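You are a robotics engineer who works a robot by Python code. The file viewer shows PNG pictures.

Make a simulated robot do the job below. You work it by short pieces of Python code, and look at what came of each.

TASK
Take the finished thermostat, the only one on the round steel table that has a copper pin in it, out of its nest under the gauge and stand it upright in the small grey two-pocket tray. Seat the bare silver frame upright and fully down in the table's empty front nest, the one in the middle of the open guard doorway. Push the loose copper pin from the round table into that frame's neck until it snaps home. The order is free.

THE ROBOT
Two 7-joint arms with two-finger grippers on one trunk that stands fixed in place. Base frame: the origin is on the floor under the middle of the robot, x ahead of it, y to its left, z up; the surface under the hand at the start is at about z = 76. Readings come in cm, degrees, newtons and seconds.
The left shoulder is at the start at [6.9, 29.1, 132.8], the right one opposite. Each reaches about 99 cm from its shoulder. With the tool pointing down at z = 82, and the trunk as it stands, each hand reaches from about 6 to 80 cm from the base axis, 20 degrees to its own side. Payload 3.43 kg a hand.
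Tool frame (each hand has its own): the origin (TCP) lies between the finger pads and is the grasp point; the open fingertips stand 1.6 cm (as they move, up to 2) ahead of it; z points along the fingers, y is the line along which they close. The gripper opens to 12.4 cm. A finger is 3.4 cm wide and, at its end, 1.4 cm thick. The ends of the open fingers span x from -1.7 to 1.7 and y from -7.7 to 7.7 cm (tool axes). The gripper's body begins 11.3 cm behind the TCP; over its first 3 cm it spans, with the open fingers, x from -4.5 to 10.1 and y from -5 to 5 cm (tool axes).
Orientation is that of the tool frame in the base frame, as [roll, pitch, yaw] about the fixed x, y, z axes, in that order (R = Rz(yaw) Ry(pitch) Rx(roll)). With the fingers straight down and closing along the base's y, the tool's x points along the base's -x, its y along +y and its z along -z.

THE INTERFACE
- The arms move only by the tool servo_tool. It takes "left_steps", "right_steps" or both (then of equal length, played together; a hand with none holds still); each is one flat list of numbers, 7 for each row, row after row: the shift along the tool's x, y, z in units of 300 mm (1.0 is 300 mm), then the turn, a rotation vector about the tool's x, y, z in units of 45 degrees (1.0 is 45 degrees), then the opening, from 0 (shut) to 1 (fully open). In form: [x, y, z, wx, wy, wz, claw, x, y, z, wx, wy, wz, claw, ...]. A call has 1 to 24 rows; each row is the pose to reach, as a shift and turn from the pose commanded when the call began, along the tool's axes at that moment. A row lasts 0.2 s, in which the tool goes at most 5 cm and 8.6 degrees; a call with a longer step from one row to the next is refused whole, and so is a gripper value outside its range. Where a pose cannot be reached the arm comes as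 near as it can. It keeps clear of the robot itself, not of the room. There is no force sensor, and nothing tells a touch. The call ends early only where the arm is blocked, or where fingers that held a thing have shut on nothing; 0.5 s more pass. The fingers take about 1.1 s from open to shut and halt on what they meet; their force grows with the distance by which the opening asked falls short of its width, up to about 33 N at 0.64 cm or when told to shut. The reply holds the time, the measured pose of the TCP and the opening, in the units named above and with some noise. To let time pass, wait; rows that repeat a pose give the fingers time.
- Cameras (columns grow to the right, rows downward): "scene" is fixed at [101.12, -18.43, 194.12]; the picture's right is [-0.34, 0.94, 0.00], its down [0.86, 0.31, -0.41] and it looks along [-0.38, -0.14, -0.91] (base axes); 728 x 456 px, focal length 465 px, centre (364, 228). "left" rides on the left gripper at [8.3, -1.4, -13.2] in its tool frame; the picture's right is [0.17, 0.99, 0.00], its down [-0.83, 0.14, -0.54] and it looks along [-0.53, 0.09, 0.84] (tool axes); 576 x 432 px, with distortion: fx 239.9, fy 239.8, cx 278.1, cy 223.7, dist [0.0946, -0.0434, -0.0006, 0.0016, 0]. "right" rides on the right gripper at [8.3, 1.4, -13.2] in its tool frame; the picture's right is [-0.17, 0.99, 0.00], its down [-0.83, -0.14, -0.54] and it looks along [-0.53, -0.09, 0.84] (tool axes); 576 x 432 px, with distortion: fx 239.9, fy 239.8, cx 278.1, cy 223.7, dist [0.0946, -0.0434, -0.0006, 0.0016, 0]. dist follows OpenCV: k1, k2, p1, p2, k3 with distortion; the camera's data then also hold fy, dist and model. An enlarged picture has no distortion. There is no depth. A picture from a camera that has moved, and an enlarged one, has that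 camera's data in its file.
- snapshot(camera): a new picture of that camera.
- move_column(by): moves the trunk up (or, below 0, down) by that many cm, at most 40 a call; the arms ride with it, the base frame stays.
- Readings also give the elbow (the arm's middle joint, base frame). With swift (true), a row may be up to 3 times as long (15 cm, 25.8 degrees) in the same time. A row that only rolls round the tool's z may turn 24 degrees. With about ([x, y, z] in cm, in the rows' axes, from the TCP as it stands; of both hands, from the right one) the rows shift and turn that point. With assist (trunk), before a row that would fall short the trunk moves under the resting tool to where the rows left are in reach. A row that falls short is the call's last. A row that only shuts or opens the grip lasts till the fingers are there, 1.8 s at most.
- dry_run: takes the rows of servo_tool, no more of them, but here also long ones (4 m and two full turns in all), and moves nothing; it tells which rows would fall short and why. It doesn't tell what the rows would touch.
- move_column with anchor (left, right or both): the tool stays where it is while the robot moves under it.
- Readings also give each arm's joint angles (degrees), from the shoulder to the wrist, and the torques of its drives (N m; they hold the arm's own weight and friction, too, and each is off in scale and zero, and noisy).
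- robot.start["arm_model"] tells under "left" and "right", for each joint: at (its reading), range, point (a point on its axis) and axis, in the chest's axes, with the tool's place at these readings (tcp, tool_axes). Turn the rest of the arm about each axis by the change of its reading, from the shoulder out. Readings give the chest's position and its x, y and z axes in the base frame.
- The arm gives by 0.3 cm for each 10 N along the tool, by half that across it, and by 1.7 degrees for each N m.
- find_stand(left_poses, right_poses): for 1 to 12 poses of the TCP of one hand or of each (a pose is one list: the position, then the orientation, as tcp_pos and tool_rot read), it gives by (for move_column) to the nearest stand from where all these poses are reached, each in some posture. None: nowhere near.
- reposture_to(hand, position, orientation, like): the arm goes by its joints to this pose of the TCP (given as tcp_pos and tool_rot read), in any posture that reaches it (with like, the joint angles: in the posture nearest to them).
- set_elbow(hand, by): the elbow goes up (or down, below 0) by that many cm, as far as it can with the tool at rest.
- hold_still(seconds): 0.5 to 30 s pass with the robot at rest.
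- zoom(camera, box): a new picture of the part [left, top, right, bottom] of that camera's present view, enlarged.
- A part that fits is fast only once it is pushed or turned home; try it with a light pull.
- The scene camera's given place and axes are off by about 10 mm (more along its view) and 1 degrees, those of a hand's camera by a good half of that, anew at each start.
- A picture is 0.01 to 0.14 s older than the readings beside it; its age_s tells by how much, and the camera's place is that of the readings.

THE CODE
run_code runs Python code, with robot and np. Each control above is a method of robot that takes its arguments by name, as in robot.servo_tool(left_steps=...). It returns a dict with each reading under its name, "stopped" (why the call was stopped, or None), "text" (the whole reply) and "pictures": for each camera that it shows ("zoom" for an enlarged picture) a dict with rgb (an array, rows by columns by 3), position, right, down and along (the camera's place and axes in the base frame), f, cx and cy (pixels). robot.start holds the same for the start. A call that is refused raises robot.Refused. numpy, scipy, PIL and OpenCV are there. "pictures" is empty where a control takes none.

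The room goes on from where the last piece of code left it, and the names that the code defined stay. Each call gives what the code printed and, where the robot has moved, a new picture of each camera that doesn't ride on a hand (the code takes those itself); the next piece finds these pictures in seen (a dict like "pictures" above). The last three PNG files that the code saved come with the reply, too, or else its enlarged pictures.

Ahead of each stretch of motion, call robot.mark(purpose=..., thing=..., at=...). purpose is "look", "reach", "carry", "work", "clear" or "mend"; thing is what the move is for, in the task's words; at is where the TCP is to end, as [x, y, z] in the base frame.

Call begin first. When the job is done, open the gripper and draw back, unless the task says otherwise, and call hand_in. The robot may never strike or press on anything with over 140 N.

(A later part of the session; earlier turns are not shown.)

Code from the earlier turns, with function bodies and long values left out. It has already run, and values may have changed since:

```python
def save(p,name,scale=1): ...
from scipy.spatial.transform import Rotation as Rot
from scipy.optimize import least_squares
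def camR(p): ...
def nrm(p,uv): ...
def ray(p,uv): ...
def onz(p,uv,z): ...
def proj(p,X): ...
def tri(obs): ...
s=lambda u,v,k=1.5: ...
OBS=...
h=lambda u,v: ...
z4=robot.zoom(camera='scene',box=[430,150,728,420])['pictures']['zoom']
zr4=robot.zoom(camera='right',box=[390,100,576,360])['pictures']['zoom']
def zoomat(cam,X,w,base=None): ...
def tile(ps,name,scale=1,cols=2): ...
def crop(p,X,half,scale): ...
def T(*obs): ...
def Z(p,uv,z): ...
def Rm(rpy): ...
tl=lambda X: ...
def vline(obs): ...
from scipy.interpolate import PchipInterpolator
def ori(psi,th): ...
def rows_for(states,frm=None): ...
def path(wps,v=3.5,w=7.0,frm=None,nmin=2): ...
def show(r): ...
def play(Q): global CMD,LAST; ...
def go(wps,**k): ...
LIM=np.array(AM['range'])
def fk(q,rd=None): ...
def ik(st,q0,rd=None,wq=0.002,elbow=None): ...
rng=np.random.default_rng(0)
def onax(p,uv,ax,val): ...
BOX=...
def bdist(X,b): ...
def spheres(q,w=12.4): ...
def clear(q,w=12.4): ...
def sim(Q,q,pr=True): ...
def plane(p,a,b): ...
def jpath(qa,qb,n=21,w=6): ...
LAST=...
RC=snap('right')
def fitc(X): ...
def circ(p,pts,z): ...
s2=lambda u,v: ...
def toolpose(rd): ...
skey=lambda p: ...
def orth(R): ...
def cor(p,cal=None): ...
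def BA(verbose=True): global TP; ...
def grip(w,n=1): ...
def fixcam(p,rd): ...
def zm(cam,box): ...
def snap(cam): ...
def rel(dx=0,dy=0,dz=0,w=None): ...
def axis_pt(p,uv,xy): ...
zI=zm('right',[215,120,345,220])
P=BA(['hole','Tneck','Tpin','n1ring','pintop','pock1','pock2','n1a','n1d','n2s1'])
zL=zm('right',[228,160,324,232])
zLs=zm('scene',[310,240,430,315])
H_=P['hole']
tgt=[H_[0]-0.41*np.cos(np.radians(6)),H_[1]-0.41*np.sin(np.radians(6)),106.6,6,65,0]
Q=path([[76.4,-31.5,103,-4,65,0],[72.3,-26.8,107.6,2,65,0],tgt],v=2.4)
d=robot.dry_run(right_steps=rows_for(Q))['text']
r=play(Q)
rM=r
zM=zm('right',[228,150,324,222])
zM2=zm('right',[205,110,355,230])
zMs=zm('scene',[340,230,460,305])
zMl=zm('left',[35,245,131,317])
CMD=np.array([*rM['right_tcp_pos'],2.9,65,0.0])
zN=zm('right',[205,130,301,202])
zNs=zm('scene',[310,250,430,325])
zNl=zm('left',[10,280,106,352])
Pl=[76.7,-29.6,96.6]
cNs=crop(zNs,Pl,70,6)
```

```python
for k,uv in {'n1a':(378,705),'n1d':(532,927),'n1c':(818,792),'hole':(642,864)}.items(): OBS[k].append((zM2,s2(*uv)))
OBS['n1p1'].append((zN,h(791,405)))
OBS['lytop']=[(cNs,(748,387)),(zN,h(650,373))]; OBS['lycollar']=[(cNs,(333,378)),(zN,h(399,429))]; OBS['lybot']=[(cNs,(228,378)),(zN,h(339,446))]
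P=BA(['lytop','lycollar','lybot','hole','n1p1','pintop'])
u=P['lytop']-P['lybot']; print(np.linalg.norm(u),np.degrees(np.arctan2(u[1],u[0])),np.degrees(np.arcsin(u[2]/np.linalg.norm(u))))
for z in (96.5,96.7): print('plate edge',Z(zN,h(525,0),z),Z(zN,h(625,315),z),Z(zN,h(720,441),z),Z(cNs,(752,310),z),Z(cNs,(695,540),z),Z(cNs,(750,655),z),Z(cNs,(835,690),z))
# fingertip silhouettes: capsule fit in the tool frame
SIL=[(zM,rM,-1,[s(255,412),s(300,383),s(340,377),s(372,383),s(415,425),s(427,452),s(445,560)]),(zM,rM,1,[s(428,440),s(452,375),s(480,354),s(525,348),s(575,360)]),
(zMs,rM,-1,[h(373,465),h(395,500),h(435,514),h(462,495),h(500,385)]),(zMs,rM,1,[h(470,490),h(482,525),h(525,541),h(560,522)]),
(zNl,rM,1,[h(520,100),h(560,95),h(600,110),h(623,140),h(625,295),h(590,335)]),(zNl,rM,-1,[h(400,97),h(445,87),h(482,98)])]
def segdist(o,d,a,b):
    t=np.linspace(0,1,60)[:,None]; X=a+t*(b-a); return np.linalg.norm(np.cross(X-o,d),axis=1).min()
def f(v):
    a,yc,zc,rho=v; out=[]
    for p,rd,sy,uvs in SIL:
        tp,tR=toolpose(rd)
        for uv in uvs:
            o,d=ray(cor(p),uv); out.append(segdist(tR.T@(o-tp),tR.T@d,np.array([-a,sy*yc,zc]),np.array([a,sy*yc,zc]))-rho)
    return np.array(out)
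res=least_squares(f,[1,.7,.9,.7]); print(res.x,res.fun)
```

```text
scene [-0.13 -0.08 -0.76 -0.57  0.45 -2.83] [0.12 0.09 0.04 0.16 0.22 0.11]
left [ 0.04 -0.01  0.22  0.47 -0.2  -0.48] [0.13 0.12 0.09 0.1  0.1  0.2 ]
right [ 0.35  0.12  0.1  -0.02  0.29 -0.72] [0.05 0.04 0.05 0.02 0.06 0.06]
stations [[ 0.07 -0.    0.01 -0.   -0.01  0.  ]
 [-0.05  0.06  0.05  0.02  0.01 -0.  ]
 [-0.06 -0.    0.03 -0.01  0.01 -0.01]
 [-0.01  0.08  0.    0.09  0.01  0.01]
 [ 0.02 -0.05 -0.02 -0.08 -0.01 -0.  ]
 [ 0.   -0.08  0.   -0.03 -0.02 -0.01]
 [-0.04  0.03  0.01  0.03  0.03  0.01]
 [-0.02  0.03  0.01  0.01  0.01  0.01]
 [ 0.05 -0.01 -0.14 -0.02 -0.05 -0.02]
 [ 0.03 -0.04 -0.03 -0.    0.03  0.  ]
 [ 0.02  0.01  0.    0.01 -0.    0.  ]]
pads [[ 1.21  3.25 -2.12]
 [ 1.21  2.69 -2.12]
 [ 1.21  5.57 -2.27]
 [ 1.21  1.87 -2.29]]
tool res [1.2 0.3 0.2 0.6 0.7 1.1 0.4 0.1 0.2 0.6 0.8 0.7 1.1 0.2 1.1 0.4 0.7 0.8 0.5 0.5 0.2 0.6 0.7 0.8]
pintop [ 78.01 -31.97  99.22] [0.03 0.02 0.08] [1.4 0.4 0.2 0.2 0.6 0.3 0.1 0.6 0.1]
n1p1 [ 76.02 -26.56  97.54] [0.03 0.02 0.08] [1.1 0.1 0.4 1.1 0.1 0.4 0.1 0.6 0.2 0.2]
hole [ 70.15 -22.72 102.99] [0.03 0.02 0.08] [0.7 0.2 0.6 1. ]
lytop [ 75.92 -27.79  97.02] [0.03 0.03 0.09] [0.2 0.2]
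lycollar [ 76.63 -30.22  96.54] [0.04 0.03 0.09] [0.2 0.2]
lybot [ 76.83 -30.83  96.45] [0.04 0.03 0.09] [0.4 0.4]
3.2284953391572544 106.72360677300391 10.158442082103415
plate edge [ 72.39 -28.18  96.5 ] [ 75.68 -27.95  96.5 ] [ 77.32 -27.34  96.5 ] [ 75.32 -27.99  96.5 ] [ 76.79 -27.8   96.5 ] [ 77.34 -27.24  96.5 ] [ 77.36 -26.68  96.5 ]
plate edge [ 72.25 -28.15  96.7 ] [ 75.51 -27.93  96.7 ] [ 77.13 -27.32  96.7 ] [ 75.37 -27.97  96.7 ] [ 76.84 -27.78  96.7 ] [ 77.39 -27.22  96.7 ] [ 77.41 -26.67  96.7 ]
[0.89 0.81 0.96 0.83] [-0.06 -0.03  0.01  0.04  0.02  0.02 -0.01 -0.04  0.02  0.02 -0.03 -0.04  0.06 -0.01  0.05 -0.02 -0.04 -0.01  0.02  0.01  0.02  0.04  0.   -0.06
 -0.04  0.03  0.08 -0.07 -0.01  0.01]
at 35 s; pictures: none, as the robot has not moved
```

```python
edge=[s2(299,700),s2(320,830),s2(400,912),s2(530,952),s2(720,922)]
edge=[s(40,220),s(75,90),s(90,375),s(200,465),s(330,497),s(560,460),s(700,335),s(740,200),s(715,70)]
for z in (99.7,99.9,100.1): print(z,fitc([Z(zI,uv,z) for uv in edge]))
tp,tR=toolpose(rM)
def ontool(p,uv,ax,val,rd):
    tp,tR=toolpose(rd); o,d=ray(cor(p),uv); o=tR.T@(o-tp); d=tR.T@d; return o+d*(val-o[ax])/d[ax]
# back face of the +y finger as seen by the left camera: plane y = 1.6+0.27*(1-z)
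for uv in [(578,182),(500,245),(385,345),(270,440),(170,515),(560,352),(470,432),(390,505),(290,597),(178,707)]:
    o,d=ray(cor(zNl),h(*uv)); o=tR.T@(o-tp); d=tR.T@d; n=np.array([0,1,.27]); print(uv,o+d*(1.8-n@o)/(n@d))
u=(P['lybot']-P['lytop']); u/=np.linalg.norm(u); Apt=P['lytop']+1.15*u; print(Apt)
PSI,TH=106,124
G=Apt-ori(PSI,TH)@[-0.85,0,1.05]; print(G)
Q=path([[73.5,-28,107,55,92,1.8],[G[0]+.1,G[1]-.4,G[2]+3,PSI,TH,1.8]],v=2.5,w=7.5)
q=sim(Q,np.array(LAST['right_joint angles']))
print(robot.dry_run(right_steps=rows_for(np.vstack([Q,[[*G,PSI,TH,1.8]]])))['text'])
Q2=path([[G[0]+.2,G[1]-.7,G[2]+4,PSI,TH,0],[74,-28,107.5,70,92,0],[69,-23.2,106.5,20,44,0]],frm=np.array([*G,PSI,TH,0]),v=2.5,w=7.5)
q=sim(Q2,q)
```

```text
99.7 (array([ 70.36, -22.72]), np.float64(4.572916182043803))
99.9 (array([ 70.2 , -22.75]), np.float64(4.518071818273773))
100.1 (array([ 70.04, -22.78]), np.float64(4.463227454504672))
(578, 182) [0.9  1.71 0.33]
(500, 245) [ 0.9   2.22 -1.55]
(385, 345) [ 0.82  2.88 -4.02]
(270, 440) [ 0.81  3.47 -6.2 ]
(170, 515) [ 0.89  3.93 -7.89]
(560, 352) [-1.27  1.85 -0.17]
(470, 432) [-1.25  2.42 -2.28]
(390, 505) [-1.26  2.88 -3.99]
(290, 597) [-1.27  3.4  -5.92]
(178, 707) [-1.37  3.92 -7.86]
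[ 76.25 -28.87  96.82]
[ 76.28 -28.98  98.16]
[ 72. -26. 108.   5.  66.   0.] [ 129.   33. -106.   88.  -67.   -6.  140.] el [ 40. -48. 140.] 3.7 panel e0.00
[ 72. -26. 108.   9.  68.   0.] [ 129.   33. -106.   85.  -67.   -3.  134.] el [ 40. -47. 140.] 3.8 panel e0.00
[ 72. -27. 108.  15.  71.   1.] [ 130.   32. -107.   81.  -67.    3.  126.] el [ 40. -47. 141.] 4.4 panel e0.00
[ 72. -27. 108.  21.  74.   1.] [ 130.   30. -109.   76.  -68.    8.  117.] el [ 41. -46. 141.] 4.7 post e0.00
[ 72. -27. 107.  27.  77.   1.] [ 130.   27. -111.   71.  -69.   14.  109.] el [ 41. -44. 141.] 5.2 post e0.00
[ 73. -27. 107.  32.  80.   1.] [ 131.   24. -114.   65.  -70.   19.  100.] el [ 42. -42. 142.] 5.0 gauge e0.00
[ 73. -27. 107.  38.  83.   2.] [ 131.   20. -118.   58.  -72.   25.   92.] el [ 43. -40. 142.] 4.4 gauge e0.00
[ 73. -28. 107.  44.  86.   2.] [ 131.   15. -123.   51.  -73.   31.   83.] el [ 44. -36. 142.] 4.2 gauge e0.00
[ 73. -28. 107.  50.  89.   2.] [ 131.    9. -131.   44.  -74.   38.   75.] el [ 44. -33. 142.] 4.6 gauge e0.00
[ 74. -28. 107.  56.  92.   2.] [ 131.    4. -141.   38.  -72.   48.   68.] el [ 45. -30. 141.] 5.1 gauge e0.00
[ 74. -28. 107.  61.  96.   2.] [ 127.   -1. -147.   29.  -76.   53.   57.] el [ 45. -26. 139.] 4.7 gauge e0.30
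[ 74. -28. 106.  67.  99.   2.] [ 127.   -3. -147.   28.  -78.   50.   51.] el [ 45. -26. 138.] 4.4 gauge e0.98
[ 74. -29. 106.  73. 102.   2.] [ 125.   -4. -147.   27.  -80.   47.   45.] el [ 45. -25. 137.] 4.1 gauge e1.44
[ 75. -29. 105.  78. 106.   2.] [ 124.   -6. -147.   25.  -81.   43.   39.] el [ 45. -24. 136.] 4.0 gauge e1.70
[ 75. -29. 105.  84. 109.   2.] [ 123.   -7. -147.   24.  -82.   39.   34.] el [ 45. -23. 135.] 3.7 green e1.74
[ 75. -29. 104.  89. 113.   2.] [ 121.   -9. -147.   22.  -82.   35.   29.] el [ 45. -22. 134.] 2.0 green e1.59
[ 76. -29. 103.  95. 117.   2.] [ 119.  -10. -147.   21.  -82.   31.   24.] el [ 45. -21. 133.] 0.2 green e1.24
[ 76. -29. 102. 101. 120.   2.] [ 117.  -11. -147.   19.  -82.   26.   20.] el [ 44. -20. 132.] -1.5 green e0.73
[ 76. -29. 101. 104. 123.   2.] [ 116.  -12. -147.   18.  -81.   23.   18.] el [ 44. -19. 131.] -2.5 green e0.30
[ 76. -29. 101. 106. 124.   2.] [ 115.  -13. -147.   18.  -81.   21.   17.] el [ 44. -19. 130.] -2.8 green e0.06
right hand would fall short: row 12, 13, 14, 15, 16, 17, 18, 19, 20, 21 (row 12: joint 3 at its end (1 is at the shoulder); short by 0.6 cm and 7.0 degrees; another posture of the arm reaches the last pose; with assist the robot looks for a place from which the rows are in reach)
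[ 76. -29.  99. 106. 124.   0.] [ 113.  -13. -147.   17.  -79.   20.   18.] el [ 44. -19. 129.] -2.9 green e0.21
[ 76. -29. 100. 106. 124.   0.] [ 114.  -13. -147.   18.  -80.   21.   17.] el [ 44. -19. 130.] -2.7 green e0.11
[ 76. -30. 102. 106. 124.   0.] [ 116.  -12. -147.   18.  -81.   22.   16.] el [ 44. -19. 131.] -2.5 green e0.02
[ 76. -30. 103. 105. 123.   0.] [ 117.  -12. -147.   18.  -82.   23.   16.] el [ 44. -19. 132.] -1.8 green e0.14
[ 76. -30. 104. 102. 120.   0.] [ 119.  -11. -147.   20.  -83.   27.   18.] el [ 44. -20. 133.] -0.3 green e0.53
[ 76. -29. 105.  97. 116.   0.] [ 121.  -10. -147.   21.  -83.   31.   21.] el [ 45. -21. 134.] 1.6 green e0.99
[ 76. -29. 106.  92. 112.   0.] [ 123.   -8. -147.   23.  -83.   37.   25.] el [ 45. -22. 136.] 3.5 gauge e1.33
[ 75. -29. 107.  86. 106.   0.] [ 125.   -6. -147.   25.  -81.   42.   31.] el [ 45. -23. 137.] 3.0 gauge e1.38
[ 75. -29. 107.  80. 101.   0.] [ 127.   -4. -147.   27.  -79.   47.   38.] el [ 45. -25. 138.] 2.8 gauge e1.03
[ 74. -28. 107.  74.  96.   0.] [ 128.   -2. -147.   28.  -76.   52.   44.] el [ 45. -26. 139.] 2.7 gauge e0.31
[ 74. -28. 107.  69.  91.   0.] [ 129.    3. -136.   32.  -78.   45.   48.] el [ 45. -29. 140.] 3.3 gauge e0.00
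[ 74. -28. 107.  65.  87.   0.] [ 130.   11. -126.   42.  -76.   36.   57.] el [ 44. -34. 141.] 4.0 gauge e0.00
[ 73. -27. 107.  60.  83.   0.] [ 130.   17. -119.   52.  -73.   30.   66.] el [ 43. -38. 142.] 3.3 gauge e0.00
[ 73. -27. 107.  56.  79.   0.] [ 130.   23. -114.   60.  -70.   24.   74.] el [ 42. -42. 141.] 3.3 gauge e0.00
[ 72. -27. 107.  51.  74.   0.] [ 129.   29. -110.   68.  -67.   19.   82.] el [ 41. -45. 141.] 3.9 gauge e0.00
[ 72. -26. 107.  47.  70.   0.] [ 128.   34. -106.   76.  -64.   14.   89.] el [ 40. -48. 140.] 3.3 post e0.00
[ 71. -26. 107.  42.  66.   0.] [ 127.   38. -104.   83.  -60.    8.   96.] el [ 39. -50. 139.] 1.5 panel e0.00
[ 71. -25. 107.  38.  61.   0.] [ 125.   42. -102.   89.  -57.    2.  102.] el [ 37. -52. 138.] 0.5 panel e0.00
[ 71. -25. 107.  33.  57.   0.] [ 123.   45. -101.   96.  -53.   -4.  108.] el [ 36. -54. 137.] 0.4 panel e0.00
[ 70. -24. 107.  29.  53.   0.] [ 122.   47. -100.  101.  -50.  -12.  113.] el [ 35. -55. 136.] 0.6 panel e0.00
[ 70. -24. 107.  24.  48.   0.] [ 120.   48. -100.  106.  -47.  -20.  117.] el [ 35. -56. 135.] 1.0 panel e0.00
[ 69. -23. 107.  21.  45.   0.] [ 119.   49. -100.  109.  -45.  -26.  120.] el [ 34. -56. 134.] 1.2 panel e0.00
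[ 69. -23. 106.  20.  44.   0.] [ 118.   49. -100.  111.  -44.  -29.  121.] el [ 34. -56. 134.] 1.2 panel e0.00
at 35 s; pictures: scene
```

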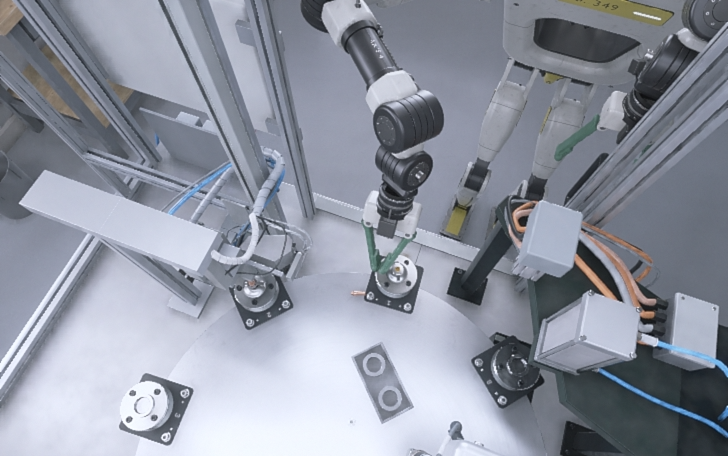

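```python
def ikq3(st,q3,q0):
    Rt=ori(st[3],st[4]); idx=[0,1,3,4,5,6]
    def f(v):
        q=np.insert(v,2,q3); p,R,_,_=fk(q); return np.r_[p-st[:3],np.degrees(Rot.from_matrix(R@Rt.T).as_rotvec())*0.5]
    res=least_squares(f,np.clip(q0[idx],LIM[idx,0]+.1,LIM[idx,1]-.1),bounds=(LIM[idx,0],LIM[idx,1]),max_nfev=40)
    return np.insert(res.x,2,q3),np.linalg.norm(res.fun)
def family(st,q3s=range(-140,61,20)):
    st=np.array(st,float)
    for q3 in q3s:
        sols=[]
        for k in range(10):
            q0=np.array([100,10,q3,rng.uniform(20,110),rng.uniform(-70,70),rng.uniform(-90,90),rng.uniform(-150,150)])
            q,e=ikq3(st,q3,q0)
            if e<0.05 and not any(np.abs(q-s_).max()<3 for s_ in sols): sols.append(q)
        for q in sols: c=clear(q,1); print('  ',q.round(0),'el',fk(q)[2][3].round(0),'j5',fk(q)[2][4].round(0),'%.1f %s'%c[:2])
print('grasp');family([*G,PSI,TH,1])
print('mid');family([74,-28,107,55,92,1])
print('now');family(CMD)
print('nest');family([69,-23.2,106,20,44,0])
print(robot.find_stand(right_poses=[[float(v) for v in [*G,*Rot.from_matrix(ori(PSI,TH)).as_euler('xyz',degrees=True)]]])['text'])
```

```text
grasp
   [106.  -5. -60.   8. -77. -65. -13.] el [ 45. -23. 129.] j5 [ 72. -20. 125.] 3.7 green
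   [100.  -1. -40.  20. -76. -86. -17.] el [ 45. -27. 125.] j5 [ 72. -22. 123.] 3.7 green
   [  82.    5.  -40.   55.    5. -106.  -91.] el [ 40. -31. 114.] j5 [ 65. -19. 117.] 3.2 green
mid
   [ 127.    1. -140.   27.  -79.   49.   60.] el [ 45. -28. 138.] j5 [ 72. -22. 137.] 5.0 gauge
   [ 108.   -7.  -20.    8.   83. -108. -129.] el [ 45. -23. 132.] j5 [ 72. -20. 129.] 5.0 gauge
   [ 108.    4.   20.    9.  -83. -111.   22.] el [ 45. -33. 131.] j5 [ 73. -35. 129.] -1.5 gauge
now
   [ 147.   23. -140.   93.  -41.    5.  156.] el [ 39. -42. 150.] j5 [ 57. -27. 137.] 8.4 post
   [ 137.   30. -120.   90.  -58.   -2.  147.] el [ 40. -46. 144.] j5 [ 58. -27. 137.] 5.2 panel
   [ 126.   34. -100.   88.  -71.  -10.  141.] el [ 40. -48. 139.] j5 [ 59. -28. 137.] 3.4 panel
   [114.  34. -80.  85. -82. -20. 135.] el [ 41. -48. 133.] j5 [ 60. -29. 137.] 3.3 panel
   [  70.    8.  -20.   93.   39. -114.  -22.] el [ 36. -33. 108.] j5 [ 56. -24. 124.] 9.1 gauge
   [  66.   -3.    0.   95.   -4. -112.    2.] el [ 35. -27. 106.] j5 [ 56. -27. 124.] 9.1 gauge
   [  70.  -13.   20.   92.  -46. -115.   25.] el [ 36. -21. 108.] j5 [ 57. -30. 124.] 9.1 gauge
nest
   [ 143.   37. -140.  112.  -21.  -24.  133.] el [ 36. -51. 146.] j5 [ 50. -33. 130.] 2.4 panel
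   [ 131.   45. -120.  111.  -33.  -27.  126.] el [ 35. -55. 139.] j5 [ 50. -33. 130.] 1.0 panel
   [ 117.   49. -100.  111.  -43.  -30.  120.] el [ 34. -56. 133.] j5 [ 50. -34. 129.] 1.2 panel
   [103.  49. -80. 110. -53. -33. 115.] el [ 34. -56. 128.] j5 [ 50. -34. 129.] 1.8 panel
   [ 89.  46. -60. 109. -62. -37. 110.] el [ 33. -55. 122.] j5 [ 51. -35. 129.] 2.6 panel
   [ 77.  40. -40. 108. -73. -43. 104.] el [ 33. -52. 116.] j5 [ 51. -35. 128.] 4.2 panel
   [ 53. -10.   0. 111.  42. -97. -59.] el [ 27. -22. 101.] j5 [ 48. -24. 119.] 11.9 green
   [ 53. -22.  20. 112. -11. -95. -28.] el [ 27. -16. 102.] j5 [ 47. -27. 117.] 12.1 gpost
by: -10.0
at 35 s; pictures: scene
```

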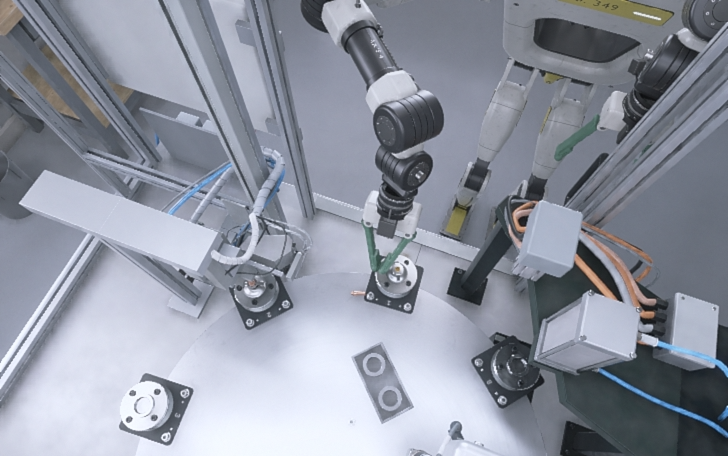

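```python
def pose(st): return [float(v) for v in [*st[:3],*Rot.from_matrix(ori(st[3],st[4])).as_euler('xyz',degrees=True)]]
for z in (125,110):
    for x in (98,102,104,106,108,110,113,116,120,125):
        print(z,x,robot.find_stand(right_poses=[pose([x,-29,z,0,3])])['text'])
for th in (100,108,115,120,124): print(th,robot.find_stand(right_poses=[pose([*G,PSI,th])])['text'])
zO=zm('scene',[480,180,600,290]); save(zO,'a.png',2)
print('green',T((z4,h(680,187)),(zr4,h(873,530))),T((z4,h(668,212)),(zr4,h(815,488))))
save(RC,'b.png',2)
```

```text
125 98 by: -10.0
125 102 by: -10.0
125 104 by: -20.0
125 106 by: None
125 108 by: None
125 110 by: None
125 113 by: None
125 116 by: None
125 120 by: None
125 125 by: None
110 98 by: -30.0
110 102 by: -40.0
110 104 by: -40.0
110 106 by: -40.0
110 108 by: -40.0
110 110 by: None
110 113 by: None
110 116 by: None
110 120 by: None
110 125 by: None
100 by: -20.0
108 by: -20.0
115 by: -20.0
120 by: -10.0
124 by: -10.0
green (array([ 58.62,  -8.82, 121.4 ]), array([0.01, 0.01])) (array([ 58.73,  -8.65, 118.75]), array([0.11, 0.11]))
at 35 s; pictures: scene, a.png, b.png
```

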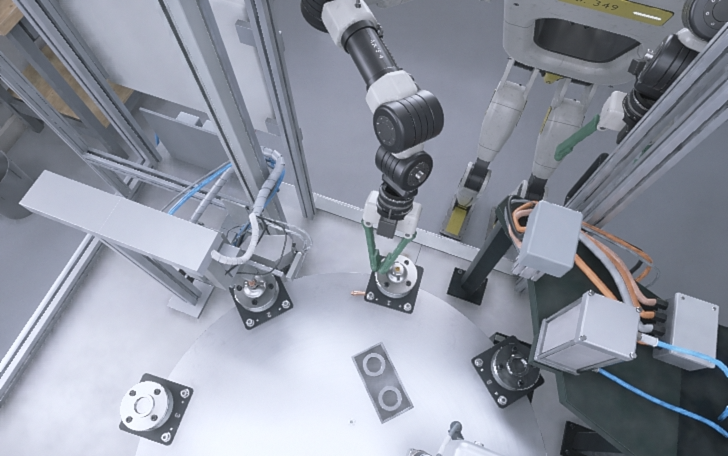

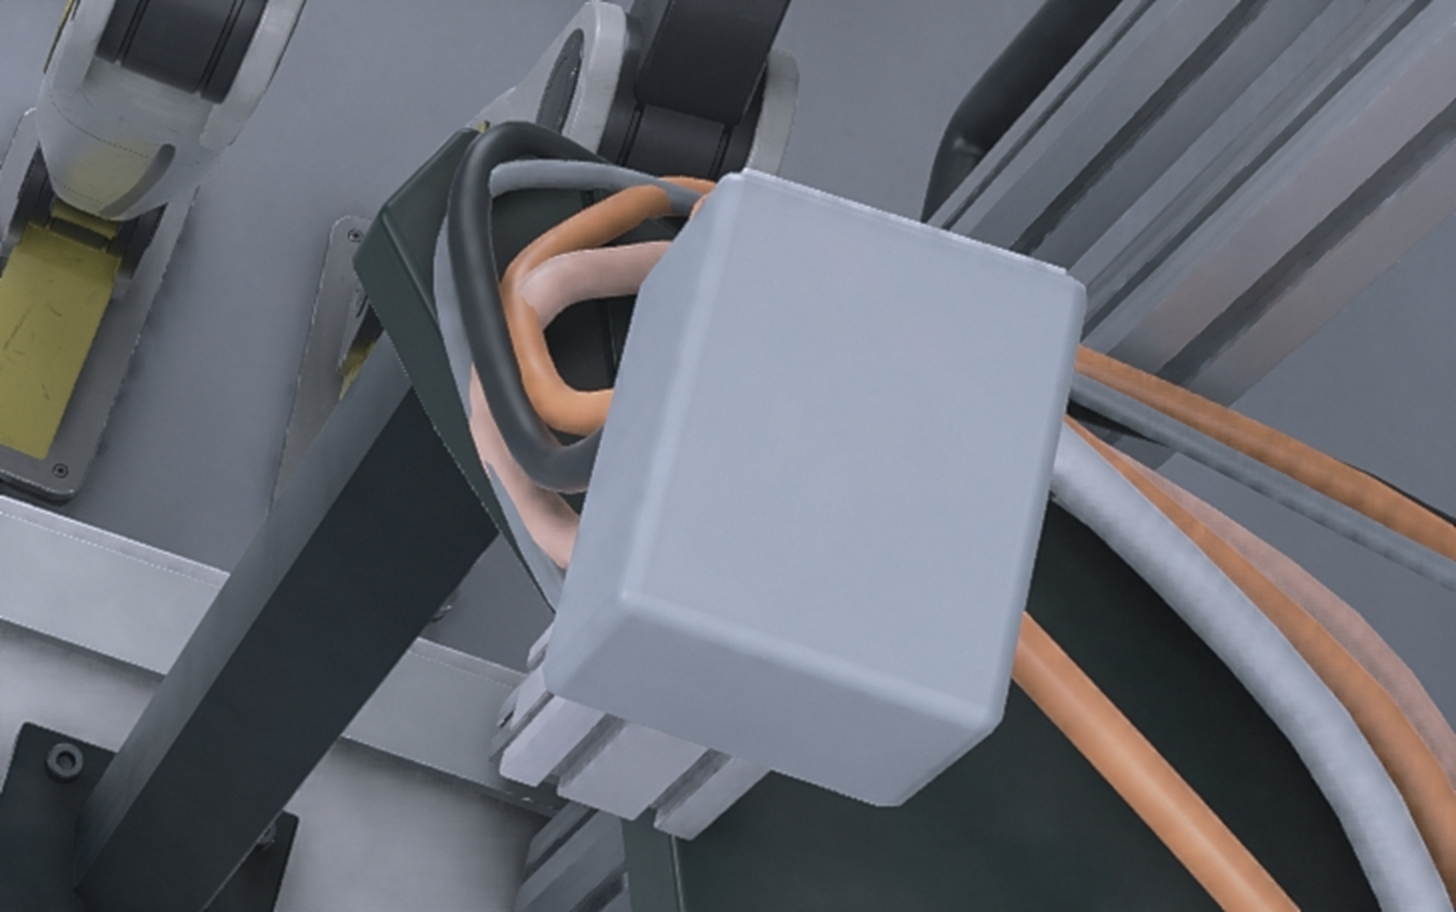

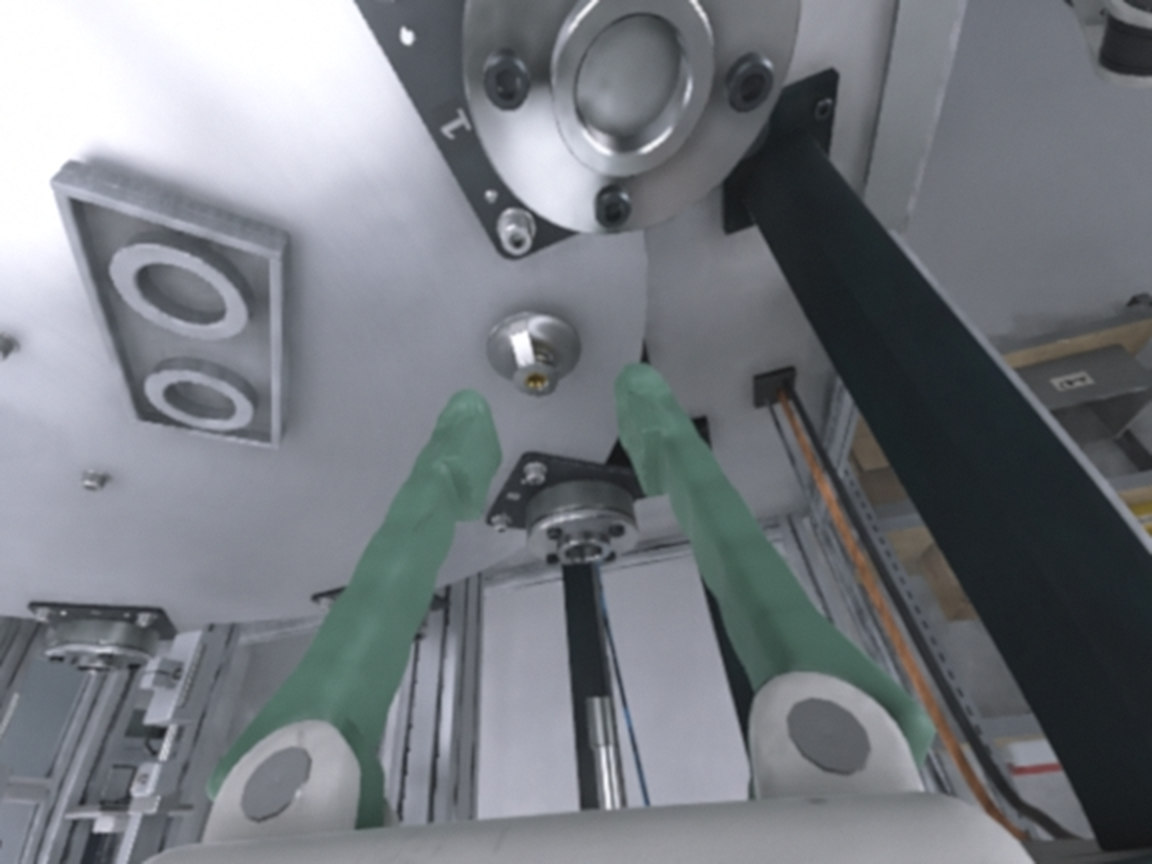

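```python
for uv in [(355,262),(450,430),(555,610)]: print(Z(zO,h(*uv),118.75))
for uv in [(385,205),(470,130),(440,300)]: print(Z(zO,h(*uv),121.4))
for z in (123,126): print('cable',Z(zO,h(440,250),z),Z(zO,h(475,440),z),Z(zO,h(548,690),z),Z(zO,h(640,290),z))
BOX.pop('green'); BOX.update({'g1':([55,-8.8,118.5],[60.5,20,121.5]),'g2':([55,-7.8,118.5],[63,20,127]),'g3':([55,-6.2,118.5],[66,20,127])})
def ori(psi,th,roll=0):
    a,t=np.radians([psi,th]); z=np.array([np.cos(t)*np.cos(a),np.cos(t)*np.sin(a),-np.sin(t)]); y=np.array([-np.sin(a),np.cos(a),0])
    return np.stack([np.cross(y,z),y,z],1)@Rot.from_euler('z',roll,degrees=True).as_matrix()
def S7(q): q=np.array(q,float); return q if len(q)==7 else np.r_[q,0.]
def RR(q): q=S7(q); return ori(q[3],q[4],q[6])
CMD=S7(CMD)
def rows_for(states,frm=None):
    c=CMD if frm is None else frm; R=RR(c); out=[]
    for q in states:
        q=S7(q); out+=list(R.T@(q[:3]-c[:3])/30)+list(np.degrees(Rot.from_matrix(R.T@RR(q)).as_rotvec())/45)+[float(np.clip(round(q[5],3)/12.4,0,1))]
    return [float(v) for v in out]
def path(wps,v=3.5,w=7.0,frm=None,nmin=2):
    W=np.array([S7(CMD if frm is None else frm)]+[S7(q) for q in wps])
    ang=lambda a,b:np.degrees(Rot.from_matrix(RR(a).T@RR(b)).magnitude())
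    d=[max(np.linalg.norm(b[:3]-a[:3])/v,ang(a,b)/w,1e-3) for a,b in zip(W,W[1:])]
    t=np.r_[0,np.cumsum(d)]; f=PchipInterpolator(t,W); n=max(nmin,int(np.ceil(t[-1]*1.25)))
    while True:
        vel=np.minimum(1,np.minimum(np.arange(1,n+1),np.arange(n,0,-1))/3); u=np.cumsum(vel)/vel.sum()
        Q=f(u*t[-1]); A=np.vstack([W[0],Q])
        if all(np.linalg.norm(b[:3]-a[:3])<4.9 and ang(a,b)<8.4 for a,b in zip(A,A[1:])): return Q
        n+=1
def ik(st,q0,rd=None,wq=0.002):
    Rt=RR(st)
    def f(q):
        p,R,pts,_=fk(q,rd); return np.r_[p-st[:3],np.degrees(Rot.from_matrix(R@Rt.T).as_rotvec())*0.5,(q-q0)*wq]
    res=least_squares(f,np.clip(q0,LIM[:,0]+.1,LIM[:,1]-.1),bounds=(LIM[:,0],LIM[:,1]),max_nfev=80)
    return res.x,np.linalg.norm(res.fun[:6])
def show(r):
    print('t',r['time'],'stopped',r['stopped'],'tcp',r['right_tcp_pos'],'err',np.array(r['right_tcp_pos'])-CMD[:3],'rot err',np.degrees(Rot.from_matrix(Rm(r['right_tool_rot'])@RR(CMD).T).as_rotvec()),'w',r['right_width'])
    print('  q',r['right_joint angles'],'tau',r['right_joint torques'],'elbow',r['right_elbow'],'chest',r['chest position'])
def dry(Q): return robot.dry_run(right_steps=rows_for(Q))['text']
for psi,th in[(-74,56),(-70,54),(-66,52),(-60,50)]:
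    G=Apt-ori(psi,th,-180)@[-0.85,0,1.05]
    Q=path([[G[0]+.1,G[1]-.4,G[2]+3,psi,th,1.8,-180],[*G,psi,th,1.8,-180]],v=2.5,w=8)
    print(psi,th,len(Q),dry(Q)); q=sim(Q[:-1],np.array(LAST['right_joint angles']),psi==-70); sim(Q[-1:],q)
```

```text
[ 58.55  -8.75 118.75]
[ 61.82  -5.78 118.75]
[ 65.16  -2.66 118.75]
[ 58.48  -8.81 121.4 ]
[ 56.    -7.51 121.4 ]
[ 60.3   -7.14 121.4 ]
cable [ 60.05  -7.66 123.  ] [ 64.1   -5.93 123.  ] [ 68.97  -3.26 123.  ] [ 59.47  -3.47 123.  ]
cable [ 61.79  -8.1  126.  ] [ 65.68  -6.44 126.  ] [ 70.35  -3.88 126.  ] [ 61.23  -4.08 126.  ]
Traceback (most recent call last):
  File "code51", line 40, in <module>
    print(psi,th,len(Q),dry(Q)); q=sim(Q[:-1],np.array(LAST['right_joint angles']),psi==-70); sim(Q[-1:],q)
                        ~~~^^^
  File "code51", line 36, in dry
    def dry(Q): return robot.dry_run(right_steps=rows_for(Q))['text']
                       ~~~~~~~~~~~~~^^^^^^^^^^^^^^^^^^^^^^^^^
Refused: steps must be a list of 7 to 168 entries
at 35 s; pictures: none, as the robot has not moved
```

```python
def dry(Q):
    Q=np.array(Q)
    if len(Q)>24: Q=Q[np.round(np.linspace(0,len(Q)-1,24)).astype(int)]
    return robot.dry_run(right_steps=rows_for(Q))['text']
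for psi,th in[(-74,56),(-70,54),(-66,52),(-60,50)]:
    G=Apt-ori(psi,th,-180)@[-0.85,0,1.05]
    Q=path([[G[0]+.1,G[1]-.4,G[2]+3,psi,th,1.8,-180]],v=2.5,w=9); Q=np.vstack([Q,[[*G,psi,th,1.8,-180]]])
    print(psi,th,len(Q),dry(Q)); q=sim(Q[:-1],np.array(LAST['right_joint angles']),psi==-70); sim(Q[-1:],q)
```

```text
-74 56 18 every row is in reach
[  76.  -29.   98.  -74.   56.    2. -180.] [ 112.  -13. -147.   17.  -79.   20.   19.] el [ 44. -19. 129.] -1.3 g2 e0.27
-70 54 19 every row is in reach
[ 72. -26. 107.   1.  65.   0.  -4.] [ 129.   33. -106.   89.  -67.   -8.  141.] el [ 40. -47. 140.] 3.9 panel e0.00
[ 72. -26. 107.  -2.  64.   0. -11.] [ 129.   32. -108.   88.  -67.   -9.  137.] el [ 40. -47. 141.] 4.4 panel e0.00
[ 72. -27. 107.  -6.  64.   0. -22.] [ 130.   30. -110.   88.  -67.  -10.  131.] el [ 41. -46. 141.] 4.9 post e0.00
[ 73. -27. 106. -11.  63.   0. -34.] [ 130.   29. -112.   87.  -67.  -11.  125.] el [ 41. -45. 141.] 5.0 post e0.00
[ 73. -27. 106. -15.  62.   0. -45.] [ 131.   27. -114.   86.  -67.  -11.  119.] el [ 41. -44. 141.] 5.3 post e0.00
[ 73. -27. 106. -20.  62.   1. -56.] [ 131.   25. -116.   85.  -68.  -12.  113.] el [ 42. -43. 142.] 5.7 post e0.00
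[ 73. -27. 105. -24.  61.   1. -68.] [ 131.   22. -118.   83.  -68.  -11.  107.] el [ 42. -41. 142.] 6.4 post e0.00
[ 74. -28. 105. -29.  60.   1. -79.] [ 131.   20. -120.   81.  -69.  -11.  101.] el [ 43. -40. 142.] 7.3 post e0.00
[ 74. -28. 104. -34.  60.   1. -90.] [ 132.   17. -122.   79.  -69.  -10.   95.] el [ 43. -38. 142.] 6.9 g2 e0.00
[  74.  -28.  104.  -38.   59.    1. -101.] [ 131.   15. -124.   76.  -70.   -8.   88.] el [ 44. -36. 142.] 5.8 g2 e0.00
[  75.  -28.  104.  -43.   58.    1. -112.] [ 131.   12. -126.   73.  -70.   -6.   81.] el [ 44. -35. 142.] 4.6 g2 e0.00
[  75.  -28.  103.  -47.   57.    1. -124.] [ 131.    9. -129.   69.  -71.   -4.   73.] el [ 44. -33. 141.] 3.3 g2 e0.00
[  75.  -29.  103.  -52.   57.    1. -135.] [ 130.    6. -131.   65.  -72.   -1.   65.] el [ 45. -31. 141.] 2.1 g2 e0.00
[  75.  -29.  102.  -56.   56.    1. -146.] [ 129.    3. -134.   60.  -72.    2.   57.] el [ 45. -29. 140.] 1.0 g2 e0.00
[  76.  -29.  102.  -61.   55.    2. -158.] [ 127.   -1. -137.   54.  -73.    6.   48.] el [ 45. -26. 139.] 0.3 g2 e0.00
[  76.  -29.  102.  -65.   55.    2. -169.] [ 125.   -4. -142.   47.  -74.   11.   38.] el [ 45. -24. 137.] -0.2 g3 e0.00
[  76.  -29.  101.  -68.   54.    2. -176.] [ 123.   -7. -146.   41.  -74.   16.   31.] el [ 45. -22. 136.] -0.7 g3 e0.00
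[  76.  -29.  101.  -70.   54.    2. -180.] [ 122.   -9. -147.   37.  -75.   18.   27.] el [ 45. -22. 135.] -0.8 g3 e0.00
[  76.  -29.   98.  -70.   54.    2. -180.] [ 118.  -10. -147.   33.  -74.   16.   26.] el [ 45. -21. 132.] -1.1 g2 e0.00
-66 52 19 every row is in reach
[  76.  -29.   98.  -66.   52.    2. -180.] [ 121.   -8. -146.   43.  -72.   12.   29.] el [ 45. -22. 134.] -1.6 g3 e0.00
-60 50 20 every row is in reach
[  76.  -29.   98.  -60.   50.    2. -180.] [ 123.   -5. -144.   52.  -70.    4.   30.] el [ 45. -24. 136.] -1.9 g2 e0.00
at 35 s; pictures: scene
```

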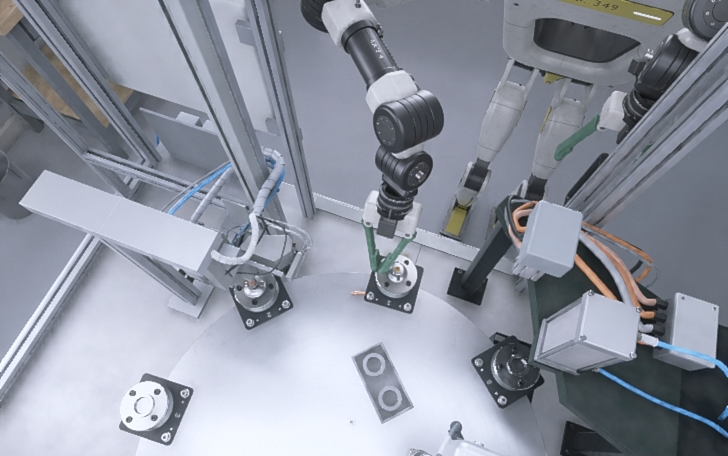

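```python
BOX.update({'table':([69,-60,80],[150,20,96.1]),'nest1':([65.5,-27.3,96],[74.8,-18.2,100.6]),'frame':([67.8,-25.1,96],[72.6,-20.3,103.1]),'tray':([84.5,-26,96],[99.5,-10,97.8]),'nest2':([79.3,-54.7,96],[88.5,-45.6,101])})
G=Apt-ori(-73,55,-180)@[-0.85,0,1.05]
PRE=np.array([G[0]+.2,G[1]-.6,G[2]+6,-73,55,0,-180])
def ikq3(st,q3,q0):
    Rt=RR(st); idx=[0,1,3,4,5,6]
    def f(v):
        q=np.insert(v,2,q3); p,R,_,_=fk(q); return np.r_[p-st[:3],np.degrees(Rot.from_matrix(R@Rt.T).as_rotvec())*0.5]
    res=least_squares(f,np.clip(q0[idx],LIM[idx,0]+.1,LIM[idx,1]-.1),bounds=(LIM[idx,0],LIM[idx,1]),max_nfev=40)
    return np.insert(res.x,2,q3),np.linalg.norm(res.fun)
def clear2(q,w=1,skip=()):
    S,p=spheres(q,w); d={k:(bdist(S[:,:3],b)-S[:,3]).min() for k,b in BOX.items() if k not in skip}; return ' '.join('%s %.1f'%(k,d[k]) for k in sorted(d,key=d.get)[:3])
qn=np.array(LAST['right_joint angles'])
for st in (np.array([*G,-73,55,0,-180]),PRE):
  for q5 in (-70,-50,-30,-10,10,30,50):
    q,e=ik(st,np.array([85,5,-40,50,q5,-105,-87-q5]),wq=0.0005); print(q.round(0),round(e,2),fk(q)[2][3].round(0),fk(q)[2][4].round(0),clear2(q,skip=('table','nest1','frame')))
for q5 in (-50,0):
    qt,e=ik(PRE,np.array([85,5,-40,50,q5,-105,-87-q5]),wq=0.0005)
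    for u_ in np.linspace(0,1,9):
        q=qn+u_*(qt-qn); p,R,pts,_=fk(q); print(p.round(0),R[:,2],pts[3].round(0),clear2(q))
```

```text
[  91.    1.  -26.   34.  -68. -101.  -28.] 0.0 [ 43. -28. 120.] [ 70. -23. 121.] green2 5.0 tray 5.7 g3 5.7
[  86.    2.  -25.   45.  -52. -106.  -45.] 0.0 [ 42. -29. 117.] [ 69. -23. 120.] green2 5.0 tray 5.7 g3 5.7
[  82.    4.  -29.   52.  -32. -106.  -62.] 0.0 [ 41. -30. 115.] [ 67. -22. 118.] green2 5.0 tray 5.7 g3 5.7
[  81.    5.  -36.   56.  -11. -106.  -79.] 0.0 [ 40. -31. 114.] [ 66. -20. 117.] green2 5.0 tray 5.7 g3 5.7
[  82.    6.  -43.   56.   11. -106.  -95.] 0.0 [ 40. -31. 114.] [ 65. -18. 116.] gpost 4.9 green2 5.0 g2 5.3
[  83.    5.  -50.   52.   32. -106. -112.] 0.0 [ 41. -30. 115.] [ 65. -17. 115.] gpost 3.3 g2 4.2 g1 4.2
[  86.    2.  -55.   45.   52. -106. -129.] 0.0 [ 41. -28. 116.] [ 66. -15. 114.] gpost 1.6 g2 3.3 g1 3.7
[  92.   -1.  -13.   38.  -71. -115.  -32.] 0.0 [ 44. -28. 121.] [ 71. -24. 125.] green2 5.6 gauge 6.3 g3 6.3
[  87.    1.  -18.   50.  -52. -114.  -50.] 0.0 [ 42. -29. 118.] [ 69. -23. 124.] green2 5.6 gauge 6.3 g3 6.3
[  85.    3.  -25.   56.  -32. -113.  -66.] 0.0 [ 42. -30. 116.] [ 67. -22. 123.] green2 5.6 gauge 6.3 g3 6.3
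[  84.    6.  -33.   59.  -11. -112.  -82.] 0.0 [ 41. -31. 116.] [ 66. -21. 122.] green2 5.6 gauge 6.3 g3 6.3
[  85.    7.  -42.   59.    9. -112.  -98.] 0.0 [ 41. -32. 116.] [ 66. -19. 121.] green2 5.6 g2 5.9 g1 6.0
[  87.    7.  -50.   57.   30. -113. -113.] 0.0 [ 42. -31. 117.] [ 66. -18. 120.] gpost 4.4 g2 4.6 g1 4.6
[  90.    6.  -58.   51.   49. -114. -129.] 0.0 [ 43. -30. 118.] [ 66. -16. 119.] gpost 3.1 g2 3.3 g1 3.7
[ 72. -26. 108.] [ 0.42  0.02 -0.91] [ 40. -48. 140.] frame 2.6 panel 3.7 post 4.8
[ 78. -21. 112.] [ 0.62  0.05 -0.79] [ 42. -45. 138.] post 4.5 panel 6.0 frame 8.4
[ 83. -18. 117.] [ 0.75  0.04 -0.66] [ 43. -42. 136.] post 5.0 g2 7.0 green2 8.0
[ 86. -17. 121.] [ 0.83 -0.03 -0.55] [ 44. -40. 133.] green2 5.6 g2 5.8 post 6.3
[ 88. -18. 122.] [ 0.85 -0.14 -0.51] [ 44. -38. 130.] green2 4.2 g2 5.5 g3 6.0
[ 88. -21. 121.] [ 0.8  -0.28 -0.53] [ 44. -35. 127.] green2 3.7 g3 5.5 g2 5.5
[ 86. -25. 117.] [ 0.67 -0.41 -0.62] [ 44. -33. 124.] green2 4.0 g3 5.2 g2 5.6
[ 82. -28. 111.] [ 0.45 -0.51 -0.73] [ 43. -31. 121.] green2 4.8 g3 5.3 g2 5.9
[ 76. -30. 104.] [ 0.17 -0.55 -0.82] [ 42. -29. 118.] nest1 2.5 frame 3.7 green2 5.6
[ 72. -26. 108.] [ 0.42  0.02 -0.91] [ 40. -48. 140.] frame 2.6 panel 3.7 post 4.8
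[ 79. -20. 111.] [ 0.64  0.1  -0.76] [ 41. -45. 138.] post 4.4 panel 5.6 frame 8.0
[ 84. -15. 116.] [ 0.8   0.13 -0.59] [ 43. -43. 135.] post 4.6 g2 5.6 green2 6.7
[ 87. -14. 120.] [ 0.9   0.06 -0.43] [ 43. -41. 132.] g2 3.4 green2 4.5 g3 4.5
[ 90. -16. 123.] [ 0.93 -0.09 -0.35] [ 44. -39. 129.] g2 2.6 green2 3.0 g3 3.0
[ 90. -20. 122.] [ 0.89 -0.28 -0.36] [ 44. -37. 125.] green2 2.2 g3 2.5 g2 2.7
[ 88. -24. 118.] [ 0.75 -0.46 -0.48] [ 43. -35. 122.] green2 2.5 g3 2.8 g2 3.5
[ 84. -28. 112.] [ 0.5  -0.56 -0.65] [ 43. -33. 119.] green2 3.7 g3 4.1 g2 4.8
[ 76. -30. 104.] [ 0.17 -0.55 -0.82] [ 41. -31. 116.] nest1 2.5 frame 3.7 green2 5.6
at 35 s; pictures: none, as the robot has not moved
```

```python
PRE=np.array([G[0]+.25,G[1]-.7,G[2]+3.5,-73,55,0,-180])
for q5 in (-70,-60):
    qt,e=ik(PRE,np.array([88,2,-22,42,q5,-108,-97-q5]),wq=0.0005); print(qt,e,jpath(qn,qt,w=1))
    for u_ in np.linspace(0,1,11):
        q=qn+u_*(qt-qn); p,R,pts,_=fk(q); print(p.round(0),R[:,2],pts[3].round(0),clear2(q))
Q2=path([[G[0]+.2,G[1]-.7,G[2]+3.5,-73,55,0,-180],[74.5,-28,106.5,-50,50,0,-135],[69,-23.2,106.5,20,45,0,0]],frm=np.array([*G,-73,55,0,-180]),v=2.5,w=8.5)
q=qt
for st in Q2:
    q,e=ik(st,q); print(st.round(0),q.round(0),fk(q)[2][3].round(0),round(e,2),clear2(q))
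```

```text
[  91.61    0.17  -18.39   36.89  -69.38 -108.83  -31.44] 8.726815904986693e-06 (np.float64(1.0679281199650235), 'nest1', np.float64(20.734607924124585), np.float64(0.0))
[ 72. -26. 108.] [ 0.42  0.02 -0.91] [ 40. -48. 140.] frame 2.6 panel 3.7 post 4.8
[ 77. -23. 111.] [ 0.57  0.02 -0.82] [ 41. -45. 139.] post 4.5 panel 5.6 frame 7.3
[ 81. -21. 115.] [ 0.68 -0.01 -0.73] [ 42. -43. 137.] post 4.8 panel 7.6 g2 9.3
[ 84. -20. 118.] [ 0.75 -0.05 -0.66] [ 43. -41. 135.] post 5.6 g2 8.4 green2 8.7
[ 86. -21. 120.] [ 0.79 -0.12 -0.61] [ 44. -39. 133.] post 6.8 green2 7.4 g2 8.0
[ 87. -22. 120.] [ 0.78 -0.21 -0.59] [ 44. -37. 131.] green2 6.6 g2 7.9 g3 8.2
[ 88. -24. 119.] [ 0.73 -0.3  -0.61] [ 45. -35. 129.] green2 6.3 g2 7.8 g3 7.8
[ 87. -26. 116.] [ 0.64 -0.39 -0.66] [ 45. -34. 127.] green2 6.2 gauge 7.2 g3 7.3
[ 84. -28. 112.] [ 0.52 -0.46 -0.72] [ 45. -32. 125.] green2 6.2 gauge 6.3 g3 6.8
[ 81. -29. 107.] [ 0.35 -0.51 -0.78] [ 44. -30. 123.] gauge 5.9 green2 6.1 nest1 6.2
[ 77. -30. 102.] [ 0.17 -0.55 -0.82] [ 43. -28. 121.] nest1 1.1 frame 2.1 table 3.7
[  88.83    0.73  -18.53   42.57  -61.75 -110.11  -39.14] 8.509456444642287e-06 (np.float64(1.0679281833468575), 'nest1', np.float64(21.221506764894812), np.float64(0.0))
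[ 72. -26. 108.] [ 0.42  0.02 -0.91] [ 40. -48. 140.] frame 2.6 panel 3.7 post 4.8
[ 77. -23. 111.] [ 0.57  0.03 -0.82] [ 41. -46. 139.] post 4.5 panel 5.5 frame 7.0
[ 81. -20. 115.] [ 0.69  0.02 -0.73] [ 42. -43. 137.] post 4.7 panel 7.5 g2 8.6
[ 84. -19. 118.] [ 0.77 -0.02 -0.64] [ 43. -41. 135.] post 5.5 g2 7.4 green2 8.0
[ 86. -19. 120.] [ 0.81 -0.09 -0.59] [ 44. -40. 133.] green2 6.5 post 6.7 g2 6.8
[ 88. -20. 120.] [ 0.81 -0.17 -0.56] [ 44. -38. 131.] green2 5.6 g2 6.6 g3 7.0
[ 88. -22. 119.] [ 0.77 -0.27 -0.58] [ 45. -36. 128.] green2 5.2 g2 6.5 g3 6.5
[ 87. -25. 117.] [ 0.68 -0.37 -0.63] [ 44. -34. 126.] green2 5.2 g3 6.1 g2 6.4
[ 85. -27. 112.] [ 0.55 -0.45 -0.7 ] [ 44. -32. 124.] green2 5.4 g3 5.9 g2 6.4
[ 81. -29. 107.] [ 0.37 -0.51 -0.77] [ 44. -30. 121.] green2 5.7 g3 6.2 gauge 6.3
[ 77. -30. 102.] [ 0.17 -0.55 -0.82] [ 43. -29. 119.] nest1 1.1 frame 2.1 table 3.7
[  76.  -29.   99.  -73.   55.    0. -180.] [  88.    1.  -23.   41.  -60. -106.  -38.] [ 42. -29. 118.] 0.0 frame -0.3 nest1 0.3 table 0.8
[  76.  -29.  100.  -73.   55.    0. -180.] [  88.    1.  -21.   42.  -61. -108.  -39.] [ 43. -29. 118.] 0.0 nest1 0.6 frame 0.7 table 2.1
[  76.  -30.  102.  -73.   55.    0. -180.] [  89.    1.  -18.   43.  -61. -110.  -39.] [ 43. -29. 119.] 0.0 nest1 1.1 frame 2.0 table 3.7
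[  76.  -30.  103.  -71.   55.    0. -177.] [  88.    0.  -16.   47.  -62. -113.  -39.] [ 42. -28. 118.] 0.0 nest1 1.6 frame 3.1 table 4.9
[  76.  -29.  104.  -67.   54.    0. -169.] [  83.    2.  -18.   58.  -52. -115.  -44.] [ 41. -29. 115.] 0.0 nest1 2.3 frame 3.2 g3 5.0
[  75.  -29.  105.  -62.   52.    0. -158.] [  80.    3.  -20.   67.  -45. -115.  -44.] [ 40. -30. 113.] 0.0 frame 2.9 nest1 2.9 g2 4.0
[  75.  -28.  106.  -56.   51.    0. -146.] [  77.    4.  -21.   74.  -44. -115.  -39.] [ 39. -31. 112.] 0.0 frame 2.6 g2 3.0 nest1 3.4
[  75.  -28.  106.  -50.   50.    0. -135.] [  75.    6.  -21.   80.  -42. -113.  -35.] [ 38. -32. 110.] 0.0 frame 2.3 g2 2.7 g1 3.5
[  74.  -28.  106.  -46.   49.    0. -126.] [  73.    7.  -21.   84.  -41. -112.  -31.] [ 37. -32. 109.] 0.0 frame 1.9 g2 3.0 g1 3.2
[  74.  -27.  106.  -41.   49.    0. -117.] [  71.    8.  -21.   88.  -39. -110.  -27.] [ 36. -33. 108.] 0.0 frame 1.6 nest1 3.3 g1 3.3
[  73.  -27.  106.  -36.   48.    0. -108.] [  69.    8.  -21.   92.  -38. -108.  -23.] [ 36. -34. 107.] 0.0 frame 1.3 nest1 3.2 g1 3.7
[ 73. -27. 106. -32.  48.   0. -99.] [  67.    9.  -20.   95.  -36. -106.  -20.] [ 35. -34. 106.] 0.0 frame 1.0 nest1 3.2 g1 4.3
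[ 73. -26. 106. -27.  48.   0. -90.] [  65.    9.  -19.   98.  -34. -104.  -17.] [ 34. -34. 106.] 0.0 frame 0.8 nest1 3.2 g1 5.0
[ 72. -26. 106. -22.  47.   0. -81.] [  62.    9.  -17.  101.  -33. -102.  -15.] [ 33. -34. 105.] 0.0 frame 0.7 nest1 3.2 g1 5.8
[ 72. -26. 106. -18.  47.   0. -72.] [ 60.   9. -15. 103. -31. -99. -13.] [ 31. -34. 104.] 0.0 frame 0.7 nest1 3.2 g1 6.7
[ 72. -25. 106. -13.  46.   0. -63.] [ 58.   8. -12. 106. -29. -97. -11.] [ 30. -33. 103.] 0.0 frame 0.8 nest1 3.3 g1 7.6
[ 71. -25. 106.  -8.  46.   0. -54.] [ 56.   5.  -9. 107. -27. -96. -11.] [ 29. -32. 102.] 0.0 frame 0.8 nest1 3.3 table 7.8
[ 71. -25. 106.  -4.  46.   0. -45.] [ 54.   2.  -4. 109. -26. -94. -12.] [ 28. -30. 101.] 0.0 frame 0.9 nest1 3.4 table 7.9
[ 70. -24. 106.   1.  45.   0. -36.] [ 52.  -2.   0. 110. -25. -93. -13.] [ 27. -27. 100.] 0.0 frame 1.0 nest1 3.5 table 8.0
[ 70. -24. 106.   6.  45.   0. -27.] [ 52.  -8.   6. 111. -24. -93. -16.] [ 27. -24. 100.] 0.0 frame 1.1 nest1 3.6 table 8.1
[ 70. -24. 106.  11.  45.   0. -18.] [ 52. -13.  12. 112. -22. -94. -18.] [ 27. -21. 101.] 0.0 frame 1.2 nest1 3.7 table 8.2
[ 69. -24. 106.  15.  45.   0.  -9.] [ 53. -18.  17. 112. -20. -95. -21.] [ 27. -18. 102.] 0.0 frame 1.4 nest1 3.9 table 8.4
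[ 69. -23. 106.  18.  45.   0.  -3.] [ 54. -21.  20. 112. -19. -97. -22.] [ 27. -16. 103.] 0.0 frame 1.5 nest1 4.0 table 8.5
[ 69. -23. 106.  20.  45.   0.   0.] [ 55. -22.  22. 112. -18. -97. -23.] [ 27. -16. 103.] 0.0 frame 1.5 nest1 4.0 table 8.5
at 35 s; pictures: none, as the robot has not moved
```

```python
MID=np.array([76,-26,110.5,-8,60,1.9,-22]); PRE[5]=1.9
qm,e=ik(MID,qn); qt,e2=ik(PRE,np.array([88,2,-22,42,-62,-108,-36]),wq=0.0005); print(qm,e,qt,e2,jpath(qm,qt,w=1.9))
for u_ in np.linspace(0,1,7):
    q=qm+u_*(qt-qm); p,R,pts,_=fk(q); print(p.round(0),pts[3].round(0),clear2(q))
Q=path([MID],v=2.5); d=dry(Q); print(d); assert d.startswith('every') and jpath(qm,qt,w=1.9)[2]<19
robot.mark(purpose='mend',thing='loose copper pin',at=[float(v) for v in G])
r=play(Q)
def repost(st,like):
    global CMD,LAST
    r=robot.reposture_to(hand='right',position=[float(v) for v in st[:3]],orientation=[float(v) for v in Rot.from_matrix(RR(st)).as_euler('xyz',degrees=True)],like=[float(v) for v in like])
    CMD=S7(st).copy(); LAST=r; show(r); return r
try: r=repost(PRE,qt)
except robot.Refused as ex: print(ex)
rP=LAST; RP=snap('right'); save(RP,'a.png',2)
```

```text
[ 131.97   26.77 -109.52   81.52  -66.83   -9.71  130.37] 0.00024191174966720576 [  89.22    0.62  -18.38   41.74  -63.01 -110.    -37.92] 7.26673514425034e-06 (np.float64(1.1378614622370349), 'nest1', np.float64(17.362155308514566), np.float64(0.0))
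[ 76. -26. 110.] [ 41. -44. 142.] post 5.5 frame 5.9 panel 7.3
[ 82. -20. 116.] [ 43. -41. 139.] post 6.2 g2 7.6 green2 8.5
[ 86. -18. 120.] [ 44. -38. 135.] green2 5.1 g2 6.0 g3 6.6
[ 88. -19. 121.] [ 45. -35. 132.] green2 3.6 g3 5.7 g2 5.7
[ 87. -23. 118.] [ 45. -33. 127.] green2 3.6 g3 5.1 g2 5.6
[ 84. -27. 111.] [ 44. -31. 123.] green2 4.6 g3 5.2 g2 5.9
[ 77. -30. 102.] [ 43. -29. 119.] nest1 1.1 frame 2.1 table 3.7
every row is in reach
t 36.0 stopped None tcp [76.16, -25.91, 110.53] err [0.16 0.09 0.03] rot err [-0.4   0.11 -0.09] w 1.89
  q [131.4, 26.7, -108.5, 81.1, -67.8, -10.3, 129.9] tau [28.05, -1.28, 9.69, -1.53, 0.41, -0.58, 0.04] elbow [41.25, -43.66, 142.01] chest [4.97, 0.0, 133.67]
t 41.2 stopped None tcp [76.48, -29.63, 101.68] err [-0.04  0.03  0.02] rot err [ 0.  -0.  -0.3] w 1.89
  q [88.7, 0.7, -18.5, 42.8, -61.3, -110.3, -39.3] tau [30.34, -1.32, 2.74, 8.65, 0.28, -0.58, 0.0] elbow [42.71, -28.37, 119.02] chest [4.99, -0.01, 133.65]
at 41 s; pictures: scene, a.png
```

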